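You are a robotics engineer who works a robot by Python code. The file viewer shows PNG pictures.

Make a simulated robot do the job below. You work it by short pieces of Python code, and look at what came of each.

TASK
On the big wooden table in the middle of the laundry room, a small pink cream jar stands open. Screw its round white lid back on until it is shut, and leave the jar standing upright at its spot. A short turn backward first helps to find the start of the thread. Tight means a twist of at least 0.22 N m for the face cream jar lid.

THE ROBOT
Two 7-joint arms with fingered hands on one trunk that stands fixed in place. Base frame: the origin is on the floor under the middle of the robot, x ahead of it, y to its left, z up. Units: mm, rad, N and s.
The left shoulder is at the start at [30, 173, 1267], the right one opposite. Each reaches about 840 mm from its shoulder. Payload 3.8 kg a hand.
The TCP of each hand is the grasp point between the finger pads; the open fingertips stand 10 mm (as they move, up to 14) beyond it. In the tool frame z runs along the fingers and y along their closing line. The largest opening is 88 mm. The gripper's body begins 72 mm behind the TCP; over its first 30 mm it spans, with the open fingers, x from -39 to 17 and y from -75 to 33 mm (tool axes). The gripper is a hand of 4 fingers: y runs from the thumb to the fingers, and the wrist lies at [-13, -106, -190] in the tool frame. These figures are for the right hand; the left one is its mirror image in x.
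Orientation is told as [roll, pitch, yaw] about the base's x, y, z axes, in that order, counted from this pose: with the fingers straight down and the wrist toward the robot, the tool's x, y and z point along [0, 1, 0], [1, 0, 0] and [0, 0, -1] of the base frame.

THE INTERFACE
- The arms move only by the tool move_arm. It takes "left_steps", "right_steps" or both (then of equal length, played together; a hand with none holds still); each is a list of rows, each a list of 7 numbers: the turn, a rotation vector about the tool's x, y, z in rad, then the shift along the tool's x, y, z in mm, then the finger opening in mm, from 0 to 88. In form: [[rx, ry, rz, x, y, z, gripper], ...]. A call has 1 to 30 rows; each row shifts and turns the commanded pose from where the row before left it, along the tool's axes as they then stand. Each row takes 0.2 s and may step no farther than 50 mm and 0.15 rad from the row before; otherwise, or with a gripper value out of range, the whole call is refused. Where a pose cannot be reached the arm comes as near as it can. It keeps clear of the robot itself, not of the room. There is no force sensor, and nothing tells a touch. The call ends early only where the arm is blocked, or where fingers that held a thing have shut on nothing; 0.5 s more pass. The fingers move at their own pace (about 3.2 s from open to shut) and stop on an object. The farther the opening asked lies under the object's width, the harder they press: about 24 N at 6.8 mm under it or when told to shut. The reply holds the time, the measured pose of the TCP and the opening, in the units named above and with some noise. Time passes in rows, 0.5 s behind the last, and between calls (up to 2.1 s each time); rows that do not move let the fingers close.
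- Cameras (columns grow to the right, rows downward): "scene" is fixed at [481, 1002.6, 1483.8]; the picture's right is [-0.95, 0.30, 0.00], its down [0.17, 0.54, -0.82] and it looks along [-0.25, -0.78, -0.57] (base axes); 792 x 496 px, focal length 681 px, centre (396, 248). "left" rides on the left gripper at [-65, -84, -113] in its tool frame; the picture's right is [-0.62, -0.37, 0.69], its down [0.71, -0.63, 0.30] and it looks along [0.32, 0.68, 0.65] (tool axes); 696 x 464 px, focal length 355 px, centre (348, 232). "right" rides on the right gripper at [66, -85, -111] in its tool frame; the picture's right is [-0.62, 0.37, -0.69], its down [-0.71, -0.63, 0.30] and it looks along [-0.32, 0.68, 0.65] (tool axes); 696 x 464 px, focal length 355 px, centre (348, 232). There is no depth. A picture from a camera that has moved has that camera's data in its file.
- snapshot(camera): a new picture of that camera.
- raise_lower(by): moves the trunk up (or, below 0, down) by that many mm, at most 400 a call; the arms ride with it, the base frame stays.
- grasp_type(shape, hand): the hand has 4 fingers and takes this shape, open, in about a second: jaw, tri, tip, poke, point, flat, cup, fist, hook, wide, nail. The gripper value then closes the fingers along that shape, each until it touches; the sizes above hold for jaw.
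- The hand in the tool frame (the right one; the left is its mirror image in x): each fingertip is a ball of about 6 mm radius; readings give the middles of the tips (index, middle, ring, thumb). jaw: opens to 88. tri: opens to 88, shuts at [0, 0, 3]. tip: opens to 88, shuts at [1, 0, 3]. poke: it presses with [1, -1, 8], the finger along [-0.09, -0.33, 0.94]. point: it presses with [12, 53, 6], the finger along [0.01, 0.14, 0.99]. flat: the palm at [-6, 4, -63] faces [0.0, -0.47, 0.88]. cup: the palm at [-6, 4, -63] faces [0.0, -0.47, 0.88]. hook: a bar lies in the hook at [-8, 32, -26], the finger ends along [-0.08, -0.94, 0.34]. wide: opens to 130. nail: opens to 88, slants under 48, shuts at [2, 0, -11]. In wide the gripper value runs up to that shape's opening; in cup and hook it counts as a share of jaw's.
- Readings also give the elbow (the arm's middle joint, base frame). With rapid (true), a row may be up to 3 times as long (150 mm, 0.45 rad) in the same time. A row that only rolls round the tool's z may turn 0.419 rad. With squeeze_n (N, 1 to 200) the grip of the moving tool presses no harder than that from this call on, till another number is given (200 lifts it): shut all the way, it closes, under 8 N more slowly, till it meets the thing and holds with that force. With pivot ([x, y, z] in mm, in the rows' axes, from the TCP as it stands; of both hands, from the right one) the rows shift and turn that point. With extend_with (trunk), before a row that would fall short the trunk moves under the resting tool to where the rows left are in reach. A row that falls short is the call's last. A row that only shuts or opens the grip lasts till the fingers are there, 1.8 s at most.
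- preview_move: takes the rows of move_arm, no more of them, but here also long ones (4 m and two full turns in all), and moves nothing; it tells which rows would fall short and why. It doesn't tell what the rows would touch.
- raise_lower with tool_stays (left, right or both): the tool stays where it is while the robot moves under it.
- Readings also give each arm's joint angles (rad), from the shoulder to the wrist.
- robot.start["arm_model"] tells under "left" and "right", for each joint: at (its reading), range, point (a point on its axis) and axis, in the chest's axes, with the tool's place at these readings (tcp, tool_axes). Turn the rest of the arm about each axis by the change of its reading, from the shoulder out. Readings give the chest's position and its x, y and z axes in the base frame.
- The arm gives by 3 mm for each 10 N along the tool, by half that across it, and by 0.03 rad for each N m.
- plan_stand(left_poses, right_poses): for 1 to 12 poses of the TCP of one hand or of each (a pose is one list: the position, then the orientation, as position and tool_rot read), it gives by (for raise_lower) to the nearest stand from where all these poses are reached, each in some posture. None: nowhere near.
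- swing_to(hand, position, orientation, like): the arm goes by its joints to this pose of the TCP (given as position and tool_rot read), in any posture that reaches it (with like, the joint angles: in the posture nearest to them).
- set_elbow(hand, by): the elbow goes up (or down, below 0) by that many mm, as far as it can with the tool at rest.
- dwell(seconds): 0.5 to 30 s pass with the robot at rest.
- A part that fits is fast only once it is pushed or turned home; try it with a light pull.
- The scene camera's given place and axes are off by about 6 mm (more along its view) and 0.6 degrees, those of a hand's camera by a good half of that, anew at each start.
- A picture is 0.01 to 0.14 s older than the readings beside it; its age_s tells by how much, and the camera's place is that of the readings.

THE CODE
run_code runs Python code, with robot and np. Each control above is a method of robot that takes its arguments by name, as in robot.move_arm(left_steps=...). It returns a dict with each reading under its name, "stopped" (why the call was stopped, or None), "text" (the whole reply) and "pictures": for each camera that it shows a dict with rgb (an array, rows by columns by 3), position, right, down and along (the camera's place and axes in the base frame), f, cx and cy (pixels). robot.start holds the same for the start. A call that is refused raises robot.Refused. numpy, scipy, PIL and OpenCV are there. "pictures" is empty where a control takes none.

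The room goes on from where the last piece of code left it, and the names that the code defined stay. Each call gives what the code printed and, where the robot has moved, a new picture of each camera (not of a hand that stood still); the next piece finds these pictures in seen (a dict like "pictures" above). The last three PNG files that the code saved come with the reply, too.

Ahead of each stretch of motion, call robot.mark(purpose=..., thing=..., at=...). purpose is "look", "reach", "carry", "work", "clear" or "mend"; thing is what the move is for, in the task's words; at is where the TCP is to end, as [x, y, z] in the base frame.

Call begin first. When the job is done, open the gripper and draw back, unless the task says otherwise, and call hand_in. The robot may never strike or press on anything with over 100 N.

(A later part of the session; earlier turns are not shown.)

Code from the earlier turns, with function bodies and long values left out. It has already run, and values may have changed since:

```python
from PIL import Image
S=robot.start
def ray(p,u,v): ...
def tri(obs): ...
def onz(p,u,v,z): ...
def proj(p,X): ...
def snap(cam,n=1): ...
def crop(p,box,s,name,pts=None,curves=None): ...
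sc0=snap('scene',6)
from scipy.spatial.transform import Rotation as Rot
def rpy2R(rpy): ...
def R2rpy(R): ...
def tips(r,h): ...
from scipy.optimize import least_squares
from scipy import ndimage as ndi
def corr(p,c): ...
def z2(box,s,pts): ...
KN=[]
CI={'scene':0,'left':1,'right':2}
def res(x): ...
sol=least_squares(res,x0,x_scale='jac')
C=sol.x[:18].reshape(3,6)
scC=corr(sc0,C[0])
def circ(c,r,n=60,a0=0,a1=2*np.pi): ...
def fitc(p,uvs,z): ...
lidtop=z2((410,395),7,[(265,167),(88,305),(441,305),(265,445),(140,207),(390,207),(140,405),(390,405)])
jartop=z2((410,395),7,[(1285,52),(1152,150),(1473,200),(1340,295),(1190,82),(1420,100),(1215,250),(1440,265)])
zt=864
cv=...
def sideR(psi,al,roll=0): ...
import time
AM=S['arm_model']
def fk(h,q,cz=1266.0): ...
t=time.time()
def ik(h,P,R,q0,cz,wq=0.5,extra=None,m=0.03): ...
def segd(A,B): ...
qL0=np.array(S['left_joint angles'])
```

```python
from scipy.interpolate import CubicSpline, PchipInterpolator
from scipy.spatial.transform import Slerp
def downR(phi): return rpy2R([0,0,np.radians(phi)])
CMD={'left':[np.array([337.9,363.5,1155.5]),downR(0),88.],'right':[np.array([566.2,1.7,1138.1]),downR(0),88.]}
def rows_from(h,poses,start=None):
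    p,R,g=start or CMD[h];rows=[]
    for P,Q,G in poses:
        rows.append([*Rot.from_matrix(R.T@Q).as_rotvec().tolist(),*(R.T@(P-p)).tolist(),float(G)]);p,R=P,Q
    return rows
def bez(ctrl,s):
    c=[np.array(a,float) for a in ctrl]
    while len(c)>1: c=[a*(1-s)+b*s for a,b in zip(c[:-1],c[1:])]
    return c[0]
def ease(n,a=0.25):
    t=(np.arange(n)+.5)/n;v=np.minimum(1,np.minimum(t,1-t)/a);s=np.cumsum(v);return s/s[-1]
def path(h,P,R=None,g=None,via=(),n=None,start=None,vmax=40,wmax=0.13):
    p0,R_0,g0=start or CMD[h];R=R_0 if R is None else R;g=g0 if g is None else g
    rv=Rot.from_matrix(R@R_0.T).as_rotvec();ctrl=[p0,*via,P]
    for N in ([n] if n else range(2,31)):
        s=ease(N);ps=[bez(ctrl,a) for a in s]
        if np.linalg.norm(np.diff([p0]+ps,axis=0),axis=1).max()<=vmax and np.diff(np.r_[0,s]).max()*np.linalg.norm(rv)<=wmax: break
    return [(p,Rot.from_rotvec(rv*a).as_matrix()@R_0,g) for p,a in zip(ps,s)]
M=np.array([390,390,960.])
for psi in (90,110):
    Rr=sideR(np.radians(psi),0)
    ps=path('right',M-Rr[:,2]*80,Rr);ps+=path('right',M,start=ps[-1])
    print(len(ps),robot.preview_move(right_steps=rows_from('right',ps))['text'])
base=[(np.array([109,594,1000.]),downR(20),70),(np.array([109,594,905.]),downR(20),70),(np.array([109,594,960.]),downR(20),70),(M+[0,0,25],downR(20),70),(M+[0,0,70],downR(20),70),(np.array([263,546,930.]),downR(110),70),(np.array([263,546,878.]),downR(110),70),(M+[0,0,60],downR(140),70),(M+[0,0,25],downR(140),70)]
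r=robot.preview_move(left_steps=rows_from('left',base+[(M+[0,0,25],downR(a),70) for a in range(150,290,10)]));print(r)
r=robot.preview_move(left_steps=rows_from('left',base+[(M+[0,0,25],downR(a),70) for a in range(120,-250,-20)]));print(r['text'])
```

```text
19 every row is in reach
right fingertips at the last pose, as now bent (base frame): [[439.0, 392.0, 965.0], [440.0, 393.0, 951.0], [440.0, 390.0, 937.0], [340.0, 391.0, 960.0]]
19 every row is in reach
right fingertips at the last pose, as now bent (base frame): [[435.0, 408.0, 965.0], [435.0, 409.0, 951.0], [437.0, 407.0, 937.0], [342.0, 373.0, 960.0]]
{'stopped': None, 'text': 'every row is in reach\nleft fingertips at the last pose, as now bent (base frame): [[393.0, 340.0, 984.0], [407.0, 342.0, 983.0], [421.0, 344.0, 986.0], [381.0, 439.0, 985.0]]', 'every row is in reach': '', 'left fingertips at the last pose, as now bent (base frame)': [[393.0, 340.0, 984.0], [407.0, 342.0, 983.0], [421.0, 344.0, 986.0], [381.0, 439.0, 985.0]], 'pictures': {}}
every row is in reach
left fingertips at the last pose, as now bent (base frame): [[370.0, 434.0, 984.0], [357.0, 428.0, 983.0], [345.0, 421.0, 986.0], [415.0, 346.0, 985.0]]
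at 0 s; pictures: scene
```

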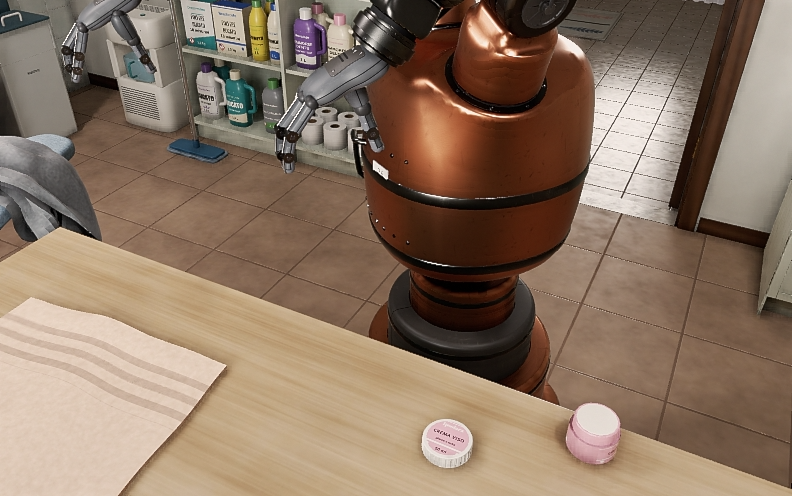

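```python
LOG=[]
def show(r):
    for h in ('left','right'):
        R=rpy2R(r[h+'_tool_rot'])
        print(h,r[h+'_position'],'dp',np.array(r[h+'_position'])-CMD[h][0],'drot',np.round(Rot.from_matrix(R@CMD[h][1].T).as_rotvec()*1000,1),'open',r[h+'_opening'],'\n  tips',r[h+'_fingertips'],'\n  q',r[h+'_joint angles'],'elbow',r[h+'_elbow'])
    print('t',r['time_s'],'chest',r['chest position'],'stopped',r['stopped'])
def go(left=None,right=None,quiet=False,**kw):
    a={}
    if left and right:
        n=max(len(left),len(right));left=left+[left[-1]]*(n-len(left));right=right+[right[-1]]*(n-len(right))
    if left: a['left_steps']=rows_from('left',left)
    if right: a['right_steps']=rows_from('right',right)
    pv=robot.preview_move(**a)
    if 'every row is in reach' not in pv['text']: raise RuntimeError(pv['text'])
    r=robot.move_arm(**a,**kw)
    if left: CMD['left']=list(left[-1])
    if right: CMD['right']=list(right[-1])
    LOG.append(r)
    if not quiet: show(r)
    if r['stopped']: raise RuntimeError(r['text'])
    return r
T=np.array([108,593,985.])
robot.mark(purpose='reach',thing='pink cream jar',at=[108,593,908])
r1=go(left=path('left',T,downR(20),72,via=[[130,570,1110]]))
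print(r1['text'][:300],r1['pictures'].keys())
```

```text
left [109.4, 592.1, 985.4] dp [ 1.4 -0.9  0.4] drot [-1.2 -2.6 -3.1] open 71.5 
  tips [[-4.5, 41.6, 3.2], [9.0, 42.3, 2.2], [23.6, 41.9, 0.2], [0.2, -41.5, 2.7]] 
  q [0.984, 0.702, -0.855, 1.951, 1.7, 1.086, -2.611] elbow [132.2, 443.3, 1416.2]
right [566.8, 1.8, 1137.9] dp [ 0.6  0.1 -0.2] drot [ 1. -1.  0.] open 87.6 
  tips [[4.5, 48.8, 2.2], [-8.8, 50.3, 2.7], [-23.0, 50.0, -0.6], [-0.1, -50.6, 1.0]] 
  q [-0.396, 0.759, -0.019, 1.696, -1.307, 0.508, 1.401] elbow [257.3, -156.5, 1494.7]
t 3.8 chest [0.4, 1.5, 1266.0] stopped None
time_s: 3.8
left_position: [109.4, 592.1, 985.4]
left_tool_rot: [-0.002, -0.002, 0.346]
left_opening: 71.5
left_shape: jaw
left_fingertips: [[-4.5, 41.6, 3.2], [9.0, 42.3, 2.2], [23.6, 41.9, 0.2], [0.2, -41.5, 2.7]]
left_joint angles: [0.984, 0.702, -0.855, 1.951, 1.7, 1.086, -2.611]
left_elbow: [13 dict_keys([])
at 4 s; pictures: scene, left
```

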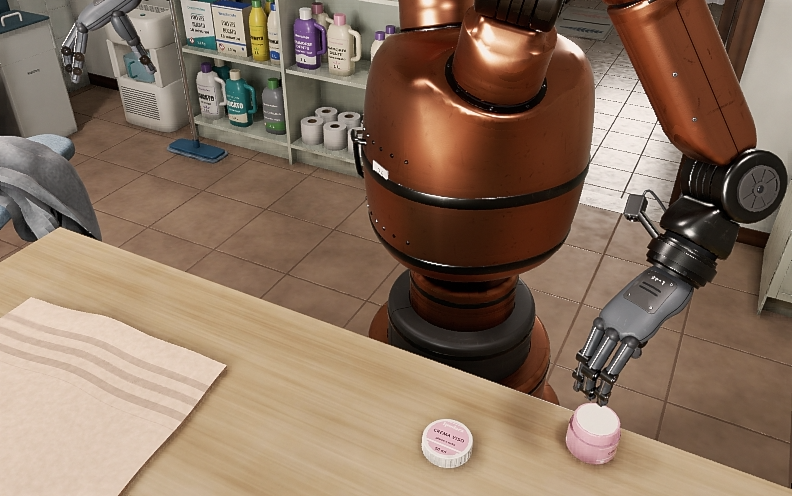

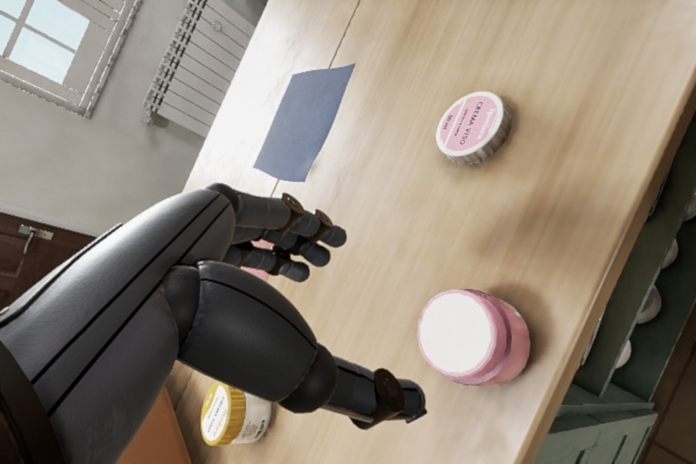

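```python
l1=snap('left',6);sc1=snap('scene',4)
print(l1['position'],seen['left']['position'])
lC=corr(l1,C[1])
def jarcv(p,c,zb,rn=24.2,rb=27.7,H=44.5,hs=29.5): return [proj(p,circ([*c,zb+H],rn)),proj(p,circ([*c,zb+hs],rb)),proj(p,circ([*c,zb+2],rb))]
def lidcv(p,c,zb,r=27.7,H=16): return [proj(p,circ([*c,zb+H],r)),proj(p,circ([*c,zb],r))]
a=crop(lC,(405,275,545,400),6,None,curves=jarcv(lC,(107,592.3),864));b=crop(lC,(420,70,530,195),6,None,curves=lidcv(lC,(262.4,545.3),864))
def hcat(ims,name):
    W=Image.new('RGB',(sum(i.width for i in ims),max(i.height for i in ims)));x=0
    for i in ims: W.paste(i,(x,0));x+=i.width
    W.save(name)
hcat([a,b],'a.png')
crop(sc1,(550,310,670,475),7,'b.png',proj(corr(sc1,C[0]),tips(r1,'left')))
print(onz(lC,215,413,910))
```

```text
[  49.7  502.7 1097.6] [  49.7  502.7 1097.6]
[106.336 853.944 910.   ]
at 4 s; pictures: a.png, b.png
```

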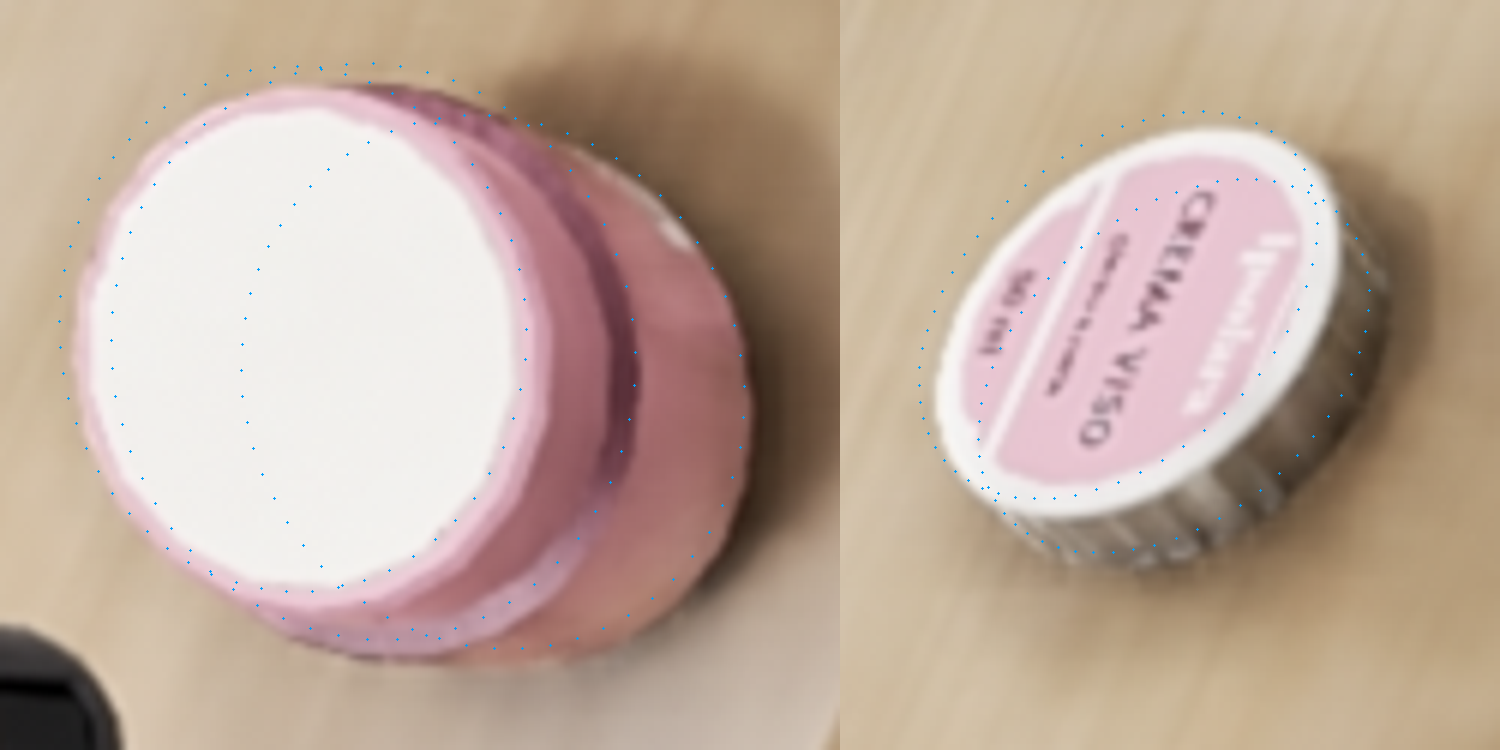

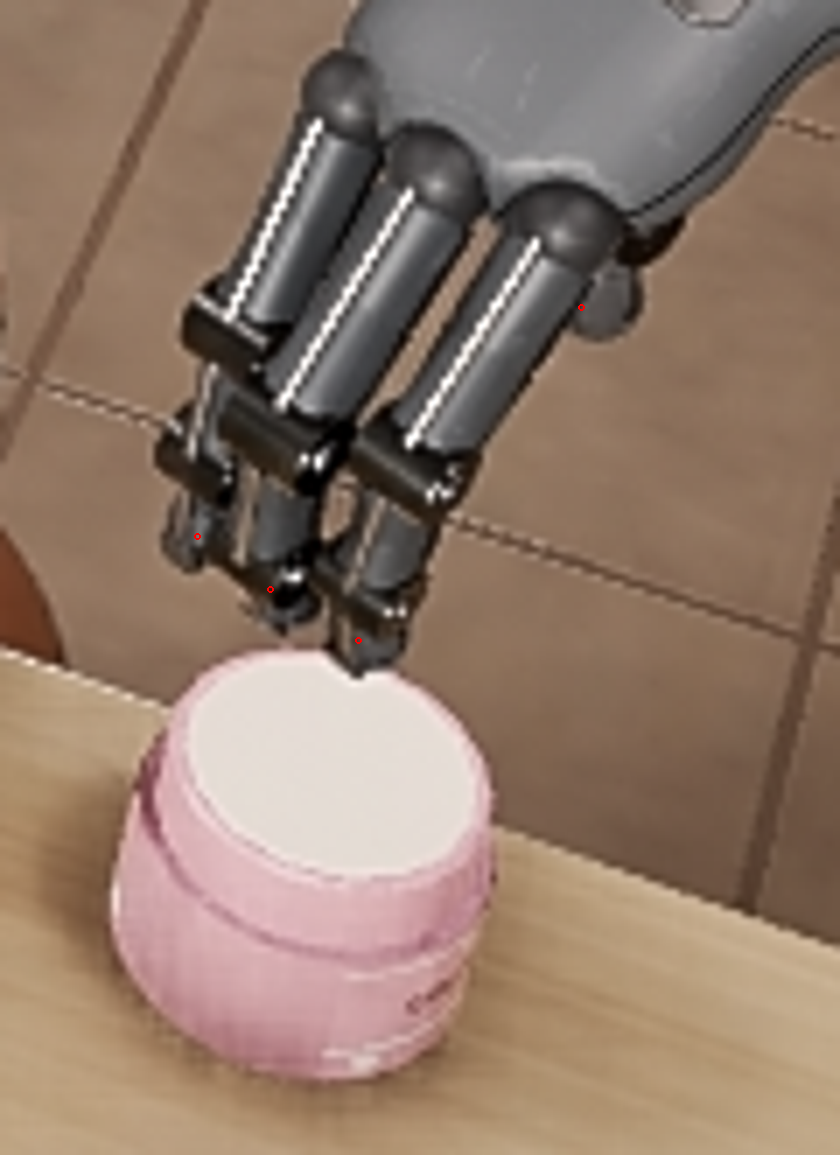

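```python
def cdist(p,c,r,uvs,R=None):
    X=circ([0,0,0],r,181)
    if R is not None: X=X@R.T
    cu=proj(p,X+np.array(c));a=cu[:-1];d=cu[1:]-a
    w=uvs[:,None]-a[None];t=np.clip((w*d).sum(2)/(d*d).sum(1),0,1);e=w-t[...,None]*d
    D=np.linalg.norm(e,axis=2);i=D.argmin(1);k=np.arange(len(uvs))
    return D[k,i]*np.sign(d[i,0]*w[k,i,1]-d[i,1]*w[k,i,0])
def edges(p,c,r,R=None,n=48,w=1.6,thr=6,sel=None):
    a=np.linspace(0,2*np.pi,n,endpoint=False);U=np.stack([np.cos(a),np.sin(a),0*a],1);V=np.stack([-np.sin(a),np.cos(a),0*a],1)
    if R is not None: U=U@R.T;V=V@R.T
    u=proj(p,c+r*U);t=proj(p,c+r*U+V*.1)-u;t/=np.linalg.norm(t,axis=1)[:,None];nn=np.stack([t[:,1],-t[:,0]],1)
    im=ndi.gaussian_filter(p['rgb'].astype(float),(.5,.5,0));s=np.linspace(-w-.5,w+.5,int((2*w+1)*10)+1);out=[]
    for ui,ni,Ui in zip(u,nn,U):
        if sel and not sel(ui,Ui): continue
        q=ui+s[:,None]*ni-.5
        v=np.stack([ndi.map_coordinates(im[...,k],[q[:,1],q[:,0]],order=1) for k in range(3)],1)
        g=np.linalg.norm(v[10:]-v[:-10],axis=1);g=ndi.gaussian_filter1d(g,3,mode='nearest');i=g.argmax()
        if 0<i<len(g)-1 and g[i]>thr: out.append(ui+s[i+5]*ni)
    return np.array(out)
jt=z2((405,275),6,[(310,85),(150,152),(73,340),(140,520),(300,608),(470,552),(551,370),(490,175)])
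js=z2((405,275),6,[(420,92),(560,175),(640,370),(570,580),(400,660)])
jb=z2((405,275),6,[(750,390),(700,255),(690,588),(570,658)])
lt=z2((420-140,70),6,[(1215,127),(1080,172),(975,275),(935,400),(1050,517),(1200,468),(1310,345),(1340,235),(1295,150)])
lb=z2((420-140,70),6,[(1390,300),(1345,440),(1250,535),(1130,568)])
sjb=z2((410,395),7,[(1305,486),(1200,457),(1130,398),(1400,458)]);slb=z2((410,395),7,[(265,512),(160,482),(380,468)])
CO=[['left',l1,'jt',jt,.6],['left',l1,'js',js,.8],['left',l1,'jb',jb,.8],['left',l1,'lt',lt,.6],['left',l1,'lb',lb,.8],['scene',sc0,'jt',jartop,.6],['scene',sc0,'lt',lidtop,.6],['scene',sc0,'jb',sjb,.8],['scene',sc0,'lb',slb,.8]]
t1=tips(r1,'left')
for X,uv in zip(t1[[0,2,3]],z2((550,310),7,[(195,537),(370,635),(602,300)])): KN.append(('scene',sc1,X,uv,1.2))
def geo(g):
    zt,jx,jy,H,hs,rn,rb,lx,ly,lh,lr=g
    return {'jt':([jx,jy,zt+H],rn),'js':([jx,jy,zt+hs],rb),'jb':([jx,jy,zt+1.5],rb-.5),'lt':([lx,ly,zt+lh],lr),'lb':([lx,ly,zt],lr+.3)}
def res2(x):
    Cc=x[:18].reshape(3,6);G=geo(x[27:]);r=[res(x[:27]),[(x[26]-x[27])/1.0]]
    for c,p,k,uv,sg in CO: r.append(cdist(corr(p,Cc[CI[c]]),*G[k],uv)/sg)
    return np.concatenate(r)
x=np.r_[sol.x,864,107,592,44.5,29.5,24.2,27.7,262,545,16,27.7]
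for it in range(2):
    s2=least_squares(res2,x,x_scale='jac',loss='soft_l1');x=s2.x;C=x[:18].reshape(3,6);G=geo(x[27:])
    print(C,x[27:],np.sqrt(np.diag(np.linalg.inv(s2.jac.T@s2.jac)))[27:],s2.cost)
    for o in CO:
        if o[2] in('jt','lt'): o[3]=edges(corr(o[1],C[CI[o[0]]]),np.array(G[o[2]][0]),G[o[2]][1],w=1.0);o[4]=1.0
lC=corr(l1,C[1]);scC=corr(sc0,C[0])
cv=lambda p:[proj(p,circ(*G[k])) for k in G]
hcat([crop(lC,(405,275,545,400),6,None,curves=cv(lC)),crop(lC,(420,70,530,195),6,None,curves=cv(lC))],'a.png')
crop(scC,(410,395,635,480),7,'c.png',curves=cv(scC))
```

```text
[[ 5.626 -1.322 -0.611 -0.004  0.007 -0.003]
 [ 0.911 -3.744 -0.858  0.    -0.002 -0.007]
 [ 7.925 -1.701  0.852 -0.002  0.005 -0.002]] [861.834 105.604 591.404  43.974  31.141  24.433  27.447 261.669 544.221  15.396  28.047] [0.914 0.698 0.69  0.803 1.221 0.186 0.365 0.741 0.658 0.64  0.195] 24.333943406188325
[[ 4.847 -0.978 -1.27  -0.004  0.008 -0.004]
 [ 0.899 -3.745 -0.542 -0.    -0.001 -0.007]
 [ 8.075 -1.759  0.771 -0.003  0.004 -0.002]] [861.83  105.581 591.717  43.674  30.952  24.478  27.462 261.723 544.358  14.787  28.041] [0.894 0.688 0.663 0.743 1.123 0.15  0.312 0.696 0.585 0.579 0.136] 25.108294633748866
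at 4 s; pictures: a.png, c.png
```

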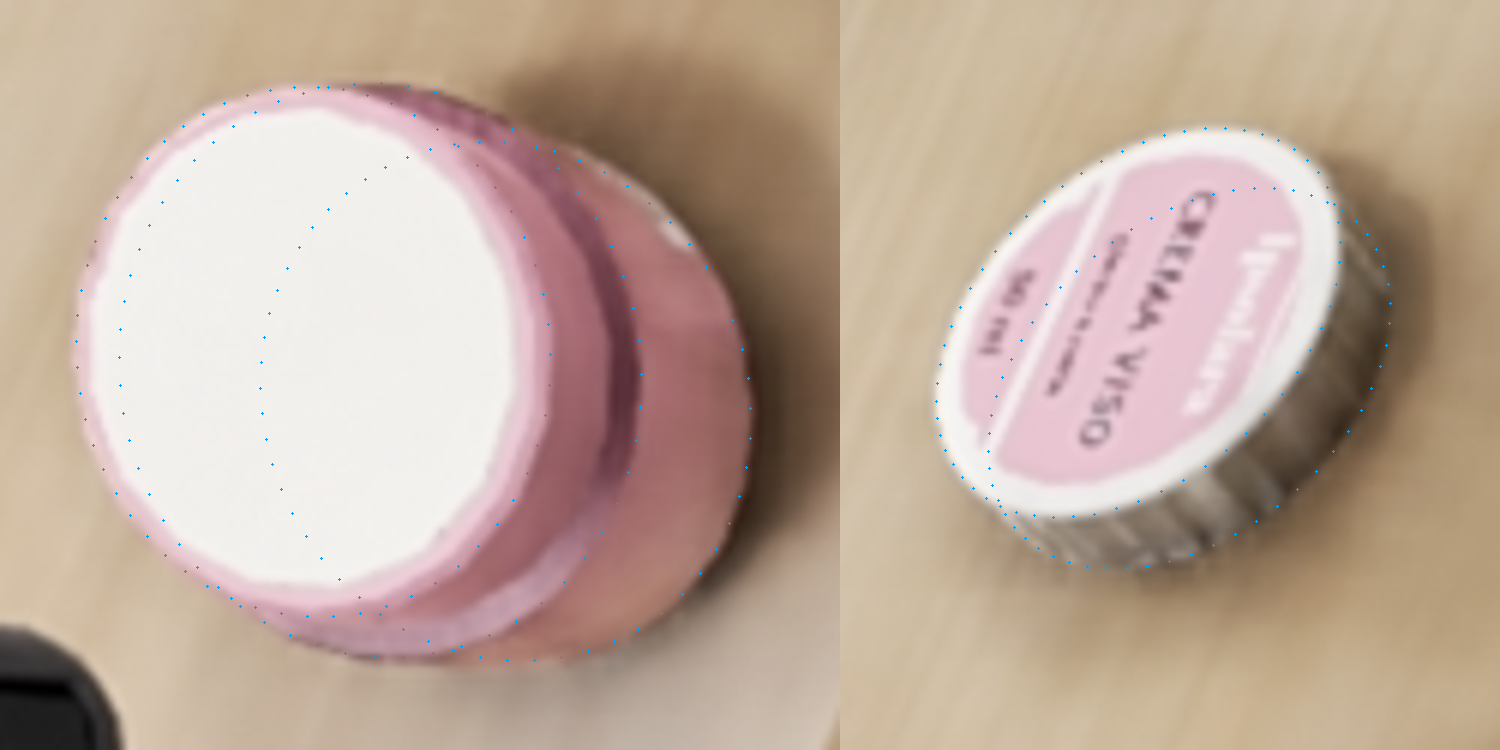

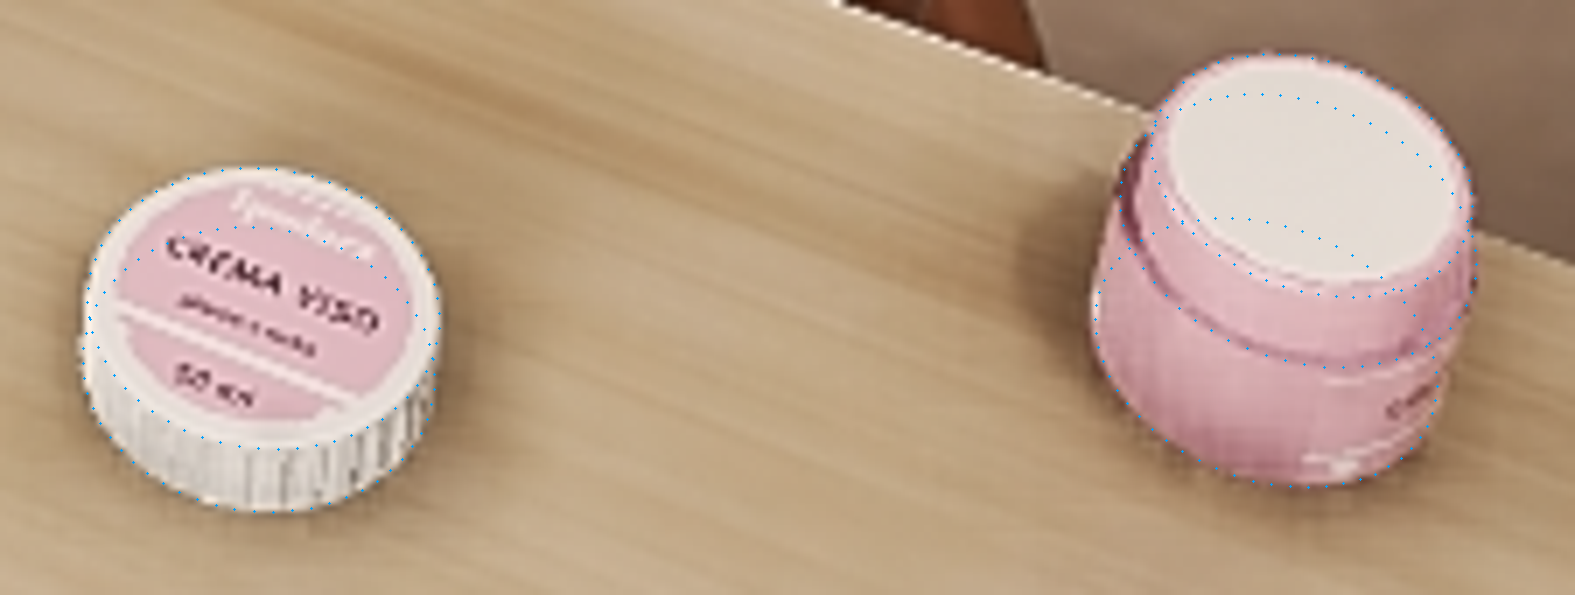

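```python
XB=x.copy()
JAR0=np.array([105.6,591.7]);R20=downR(20)
T=np.r_[JAR0,902.0]-R20[:,0]*4
r2=go(left=path('left',T,R20,64,vmax=20))
l2=snap('left',5);sc2=snap('scene',4)
hcat([crop(corr(l2,C[1]),(260,180,470,400),4,None,curves=cv(corr(l2,C[1])),pts=proj(corr(l2,C[1]),tips(r2,'left'))),crop(sc2,(545,350,665,475),7,None,proj(corr(sc2,C[0]),tips(r2,'left')))],'a.png')
```

```text
left [106.2, 587.9, 904.0] dp [-0.768 -0.041  2.   ] drot [ 0.7 -1.9 -3.1] open 64.0 
  tips [[-4.4, 37.4, 3.4], [9.0, 37.3, 2.6], [22.4, 38.6, -0.4], [0.7, -37.9, 3.2]] 
  q [1.075, 0.929, -0.757, 1.861, 1.88, 1.115, -2.735] elbow [138.9, 470.3, 1343.3]
right [566.8, 1.7, 1137.9] dp [ 0.6  0.  -0.2] drot [ 1. -1.  0.] open 87.6 
  tips [[4.5, 48.8, 2.2], [-8.8, 50.3, 2.7], [-23.0, 50.0, -0.6], [-0.1, -50.6, 1.0]] 
  q [-0.396, 0.761, -0.019, 1.696, -1.309, 0.506, 1.403] elbow [259.8, -156.4, 1499.4]
t 5.4 chest [-0.1, 0.2, 1267.1] stopped None
at 5 s; pictures: scene, left, a.png
```

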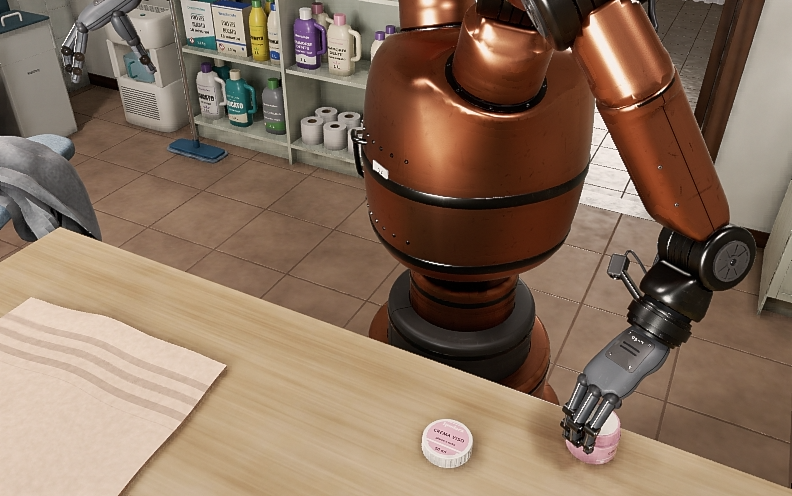

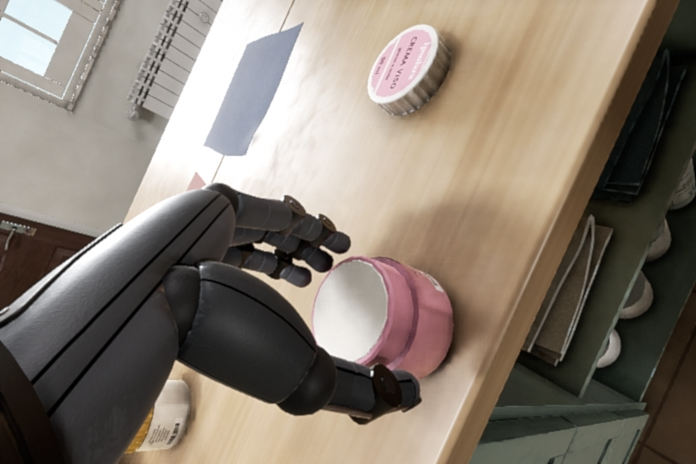

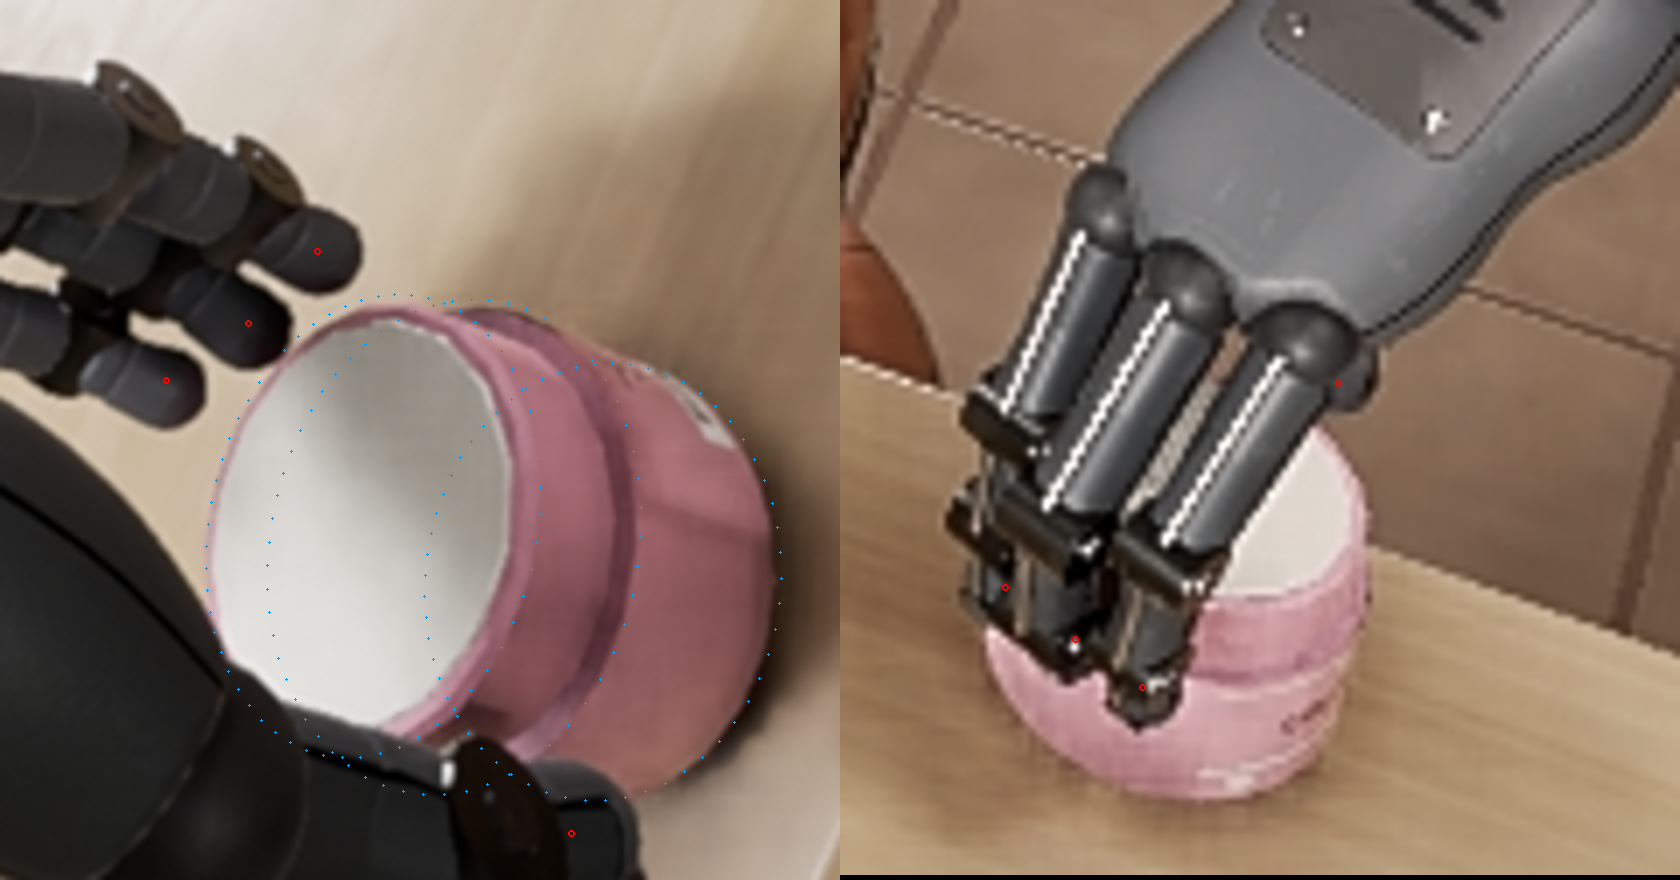

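```python
p=corr(l2,C[1])
CO.append(['left',l2,'jt',z2((260,180),4,[(400,303),(310,335),(245,405),(212,500),(210,600),(490,340),(535,450),(525,590),(480,680),(425,735)]),.8])
CO.append(['left',l2,'js',z2((260,180),4,[(490,310),(580,360),(632,480),(620,620),(570,715)]),.8])
CO.append(['left',l2,'jb',z2((260,180),4,[(765,490),(775,580),(750,690),(690,770)]),.8])
CO.append(['left',l2,'lt',edges(p,np.array(G['lt'][0]),G['lt'][1],w=2,n=30),1.0])
s2=least_squares(res2,XB,x_scale='jac',loss='soft_l1');XB=s2.x;C=XB[:18].reshape(3,6);G=geo(XB[27:]);print(C,XB[27:],s2.cost)
JAR0=XB[28:30].copy()
print('jar axis in tool',rpy2R(r2['left_tool_rot']).T@(np.array(G['jt'][0])-r2['left_position']))
if np.linalg.norm(JAR0-[105.6,591.7])<1.5:
    T=np.r_[JAR0,899.8]-R20[:,0]*4+[0.5,0,0]
    r3=go(left=[(T,R20,60),(T,R20,0)],squeeze_n=10)
    l3=snap('left',5);sc3=snap('scene',4)
    hcat([crop(corr(l3,C[1]),(260,180,470,400),4,None,curves=cv(corr(l3,C[1])),pts=proj(corr(l3,C[1]),tips(r3,'left'))),crop(sc3,(545,350,665,475),7,None,curves=cv(corr(sc3,C[0])))],'a.png')
```

```text
[[ 3.406 -2.125 -3.042 -0.005  0.01  -0.004]
 [ 2.233 -3.709 -1.865  0.    -0.008 -0.001]
 [ 8.245 -1.804  0.607 -0.003  0.003 -0.002]] [861.185 105.11  592.38   43.633  31.275  24.735  27.516 261.686 544.345  14.491  28.181] 32.128247364948834
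jar axis in tool [ 4.584  0.496 -0.817]
left [107.0, 587.6, 900.9] dp [ 0.022 -1.021  1.1  ] drot [-1.2 -2.6 -3.1] open 41.2 
  tips [[-5.7, 26.0, 3.9], [8.4, 26.7, 2.9], [22.8, 21.6, -0.1], [-0.8, -28.4, 2.2]] 
  q [1.077, 0.935, -0.754, 1.852, 1.883, 1.114, -2.733] elbow [140.6, 471.5, 1339.8]
right [566.8, 1.8, 1137.9] dp [ 0.6  0.1 -0.2] drot [ 1. -1.  0.] open 87.6 
  tips [[4.5, 48.8, 2.2], [-8.8, 50.3, 2.7], [-23.0, 50.0, -0.6], [-0.1, -50.6, 1.0]] 
  q [-0.396, 0.761, -0.019, 1.696, -1.309, 0.506, 1.403] elbow [259.8, -156.4, 1499.4]
t 7.3 chest [-0.1, 0.4, 1267.1] stopped None
at 7 s; pictures: scene, left, a.png
```

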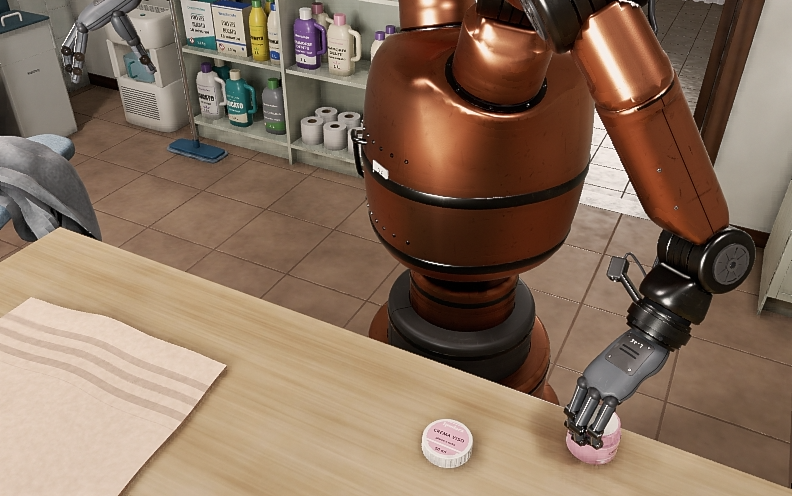

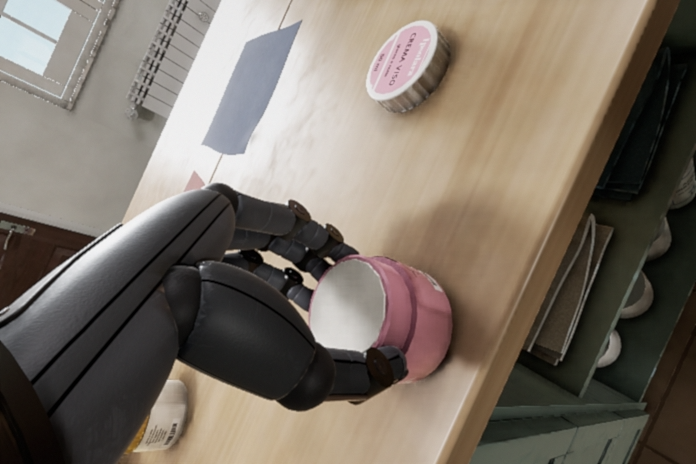

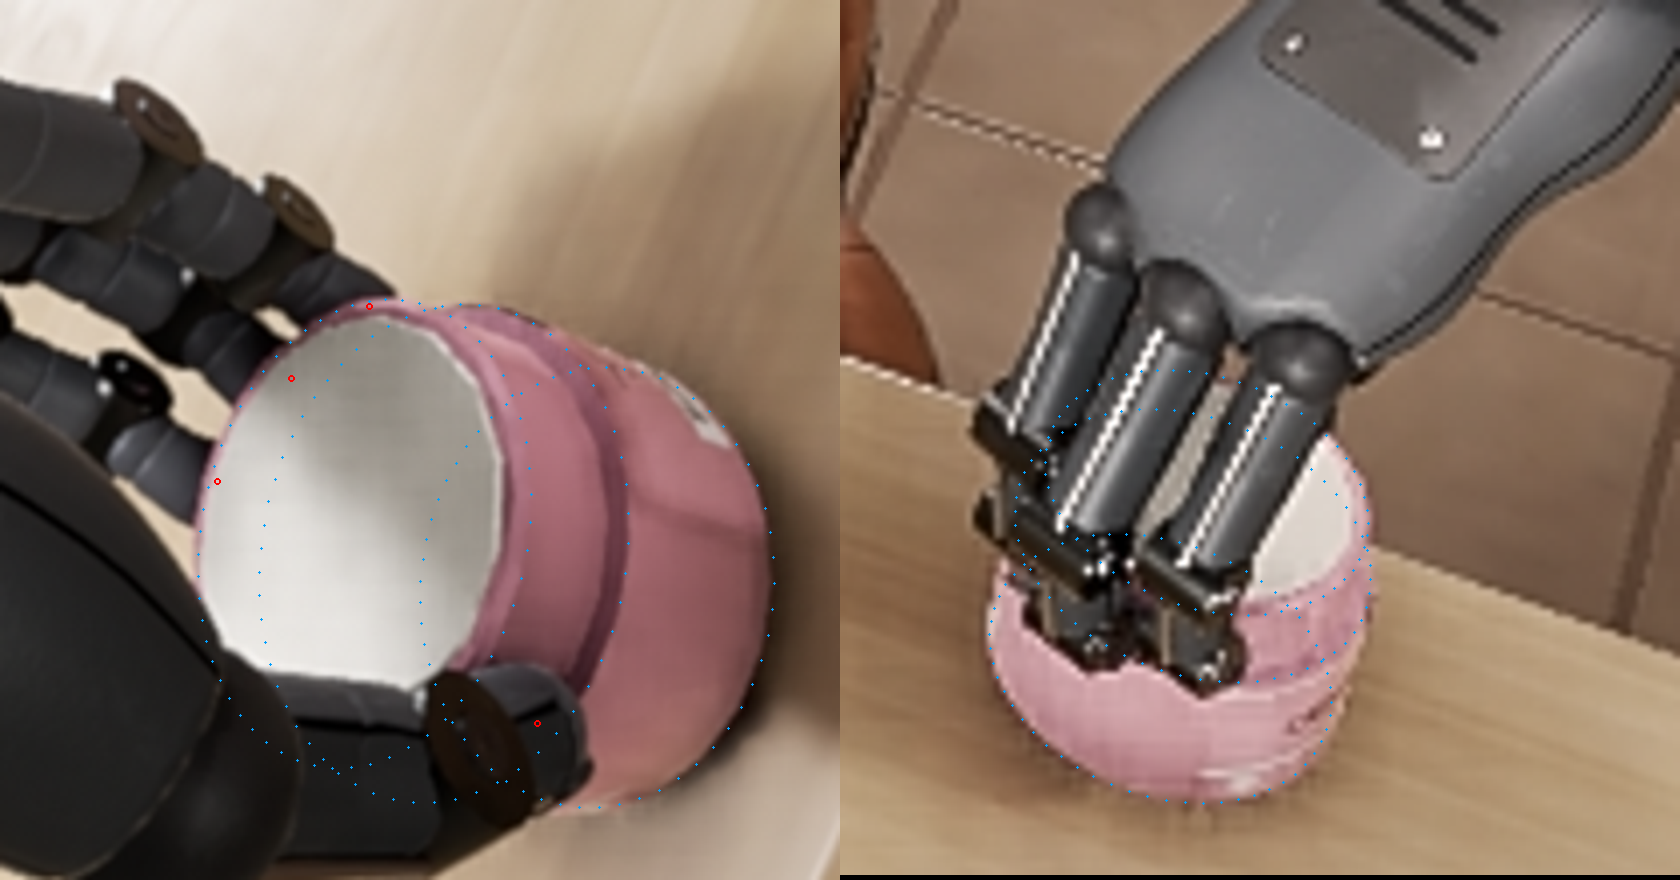

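```python
JM=np.array([390,400,930.])   # jar bottom centre at the meeting place
Rr=sideR(np.radians(110),0)
TR=JM+[0,0,16.5]
robot.mark(purpose='reach',thing='pink cream jar',at=TR.tolist())
rg=robot.grasp_type(shape='tri',hand='right');print(rg['right_fingertips'],rg['right_opening'],rg['left_fingertips'])
TL=JM+[0,0,39.7]-R20[:,0]*4.7+R20[:,1]*0.4
p0=CMD['left'][0]
L=path('left',TL,via=[p0+[0,0,70],p0+[90,-30,80]],n=22)
Rp=path('right',TR-Rr[:,2]*55,Rr,78,via=[[490,190,1000]],n=22)
robot.mark(purpose='carry',thing='pink cream jar',at=TL.tolist())
r4=go(left=L,right=Rp)
l4=snap('left',5);sc4=snap('scene',5);rr4=snap('right',5)
crop(sc4,(230,200,450,380),6,'a.png',proj(corr(sc4,C[0]),tips(r4,'right')))
```

```text
[[6.7, 49.1, 1.6], [-6.1, 50.1, 3.4], [-21.3, -5.9, -41.6], [-0.1, -50.6, 1.0]] 86.1 [[-5.7, 26.0, 3.9], [8.4, 26.7, 2.9], [22.8, 20.8, -0.3], [-0.1, -28.3, 2.7]]
left [195.3, 539.3, 967.9] dp [-196.683  143.58    -1.8  ] drot [ 0.   0.  -3.1] open 21.6 
  tips [[-4.3, 16.1, 3.4], [9.6, 19.5, 3.2], [23.3, 17.2, -0.2], [0.0, -16.8, 1.8]] 
  q [0.766, 0.681, -0.778, 2.122, 1.946, 0.922, -2.726] elbow [173.9, 413.9, 1426.5]
right [478.7, 206.4, 1009.6] dp [  69.889 -141.917   63.1  ] drot [-678.  -119.5 -114.3] open 78.6 
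  tips [[7.3, 44.1, 4.1], [-7.2, 44.6, 3.8], [-21.2, -5.7, -45.5], [0.7, -45.8, 3.1]] 
  q [-0.614, 1.243, -0.305, 1.726, -0.726, -0.691, 1.44] elbow [294.9, -34.0, 1394.4]
t 11.7 chest [0.2, 0.2, 1266.8] stopped stopped in row 13 (left hand): the held thing left the tool; the commanded pose is now the measured one
Traceback (most recent call last):
  File "code15", line 12, in <module>
    r4=go(left=L,right=Rp)
  File "code10", line 21, in go
    if r['stopped']: raise RuntimeError(r['text'])
                     ^^^^^^^^^^^^^^^^^^^^^^^^^^^^^
RuntimeError: time_s: 11.7
left_position: [195.3, 539.3, 967.9]
left_tool_rot: [0.0, 0.0, 0.346]
left_opening: 21.6
left_shape: jaw
left_fingertips: [[-4.3, 16.1, 3.4], [9.6, 19.5, 3.2], [23.3, 17.2, -0.2], [0.0, -16.8, 1.8]]
left_joint angles: [0.766, 0.681, -0.778, 2.122, 1.946, 0.922, -2.726]
left_elbow: [173.9, 413.9, 1426.5]
right_position: [478.7, 206.4, 1009.6]
right_tool_rot: [0.886, 0.073, 0.204]
right_opening: 78.6
right_shape: tri
right_fingertips: [[7.3, 44.1, 4.1], [-7.2, 44.6, 3.8], [-21.2, -5.7, -45.5], [0.7, -45.8, 3.1]]
right_joint angles: [-0.614, 1.243, -0.305, 1.726, -0.726, -0.691, 1.44]
right_elbow: [294.9, -34.0, 1394.4]
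left joints allow a turn about the tool's z of: [3.142, -6.283]
right joints allow a turn about the tool's z of: [2.269, -2.094]
trunk travel left (down, up): [-274.0, 316.0]
chest position: [0.2, 0.2, 1266.8]
chest axes: [[1.0, 0.0, -0.0005], [0.0, 1.0, -0.0001], [0.0005, 0.0001, 1.0]]
stopped in row 13 (left hand): the held thing left the tool; the commanded pose is now the measured one
at 12 s; pictures: scene, right, left
```

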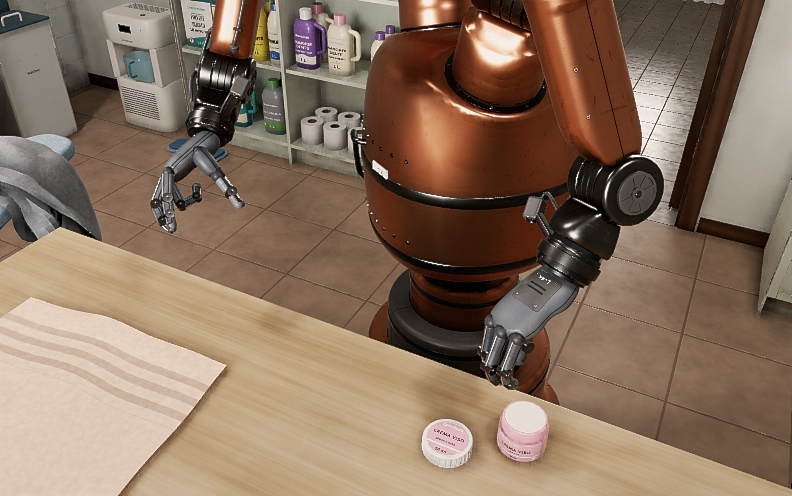

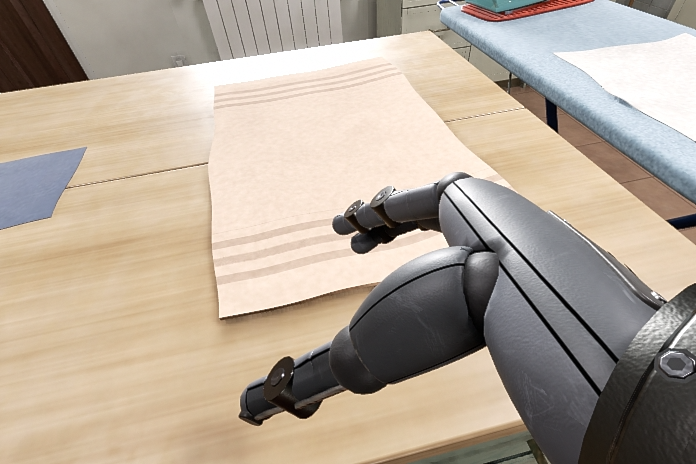

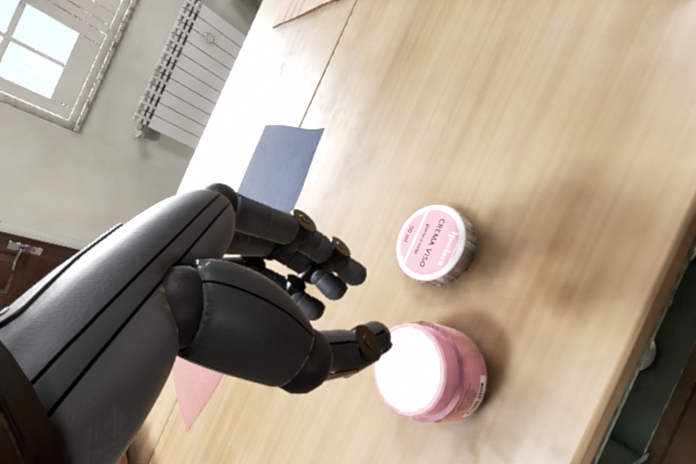

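```python
r4=LOG[-1]
for h in ('left','right'): CMD[h]=[np.array(r4[h+'_position']),rpy2R(r4[h+'_tool_rot']),r4[h+'_opening']]
l4=snap('left',5);sc4=snap('scene',5);rr4=snap('right',5)
zt,_,_,H,hs,rn,rb,lx,ly,lh,lr=XB[27:]
pl,ps=corr(l4,C[1]),corr(sc4,C[0])
c=onz(ps,525,417.5,zt+H);print(c)
for it in range(3):
    es=edges(ps,c,rn,w=1.2);el=edges(pl,c,rn,w=3 if it==0 else 1.5,sel=lambda u,U:not(u[0]<395 and u[1]<365))
    c[:2]=least_squares(lambda q:np.r_[cdist(ps,[*q,zt+H],rn,es),cdist(pl,[*q,zt+H],rn,el)*(0.1 if it==0 else 1)],c[:2],loss='soft_l1').x;print(c)
def jarcv(p,c,zb): return [proj(p,circ([*c,zb+H],rn)),proj(p,circ([*c,zb+hs],rb)),proj(p,circ([*c,zb+1.5],rb-.5))]
def lidcv(p,c,zb): return [proj(p,circ([*c,zb+lh],lr)),proj(p,circ([*c,zb],lr+.3))]
crop(pl,(360,190,510,440),5,'a.png',curves=jarcv(pl,c[:2],zt)+lidcv(pl,(lx,ly),zt))
crop(ps,(410,370,580,480),8,'b.png',curves=jarcv(ps,c[:2],zt)+lidcv(ps,(lx,ly),zt))
crop(ps,(135,110,265,245),8,'c.png',pts=proj(ps,tips(r4,'right')))
```

```text
[179.597 565.207 904.818]
[179.61  565.683 904.818]
[179.742 565.787 904.818]
[179.84  565.841 904.818]
at 12 s; pictures: a.png, b.png, c.png
```

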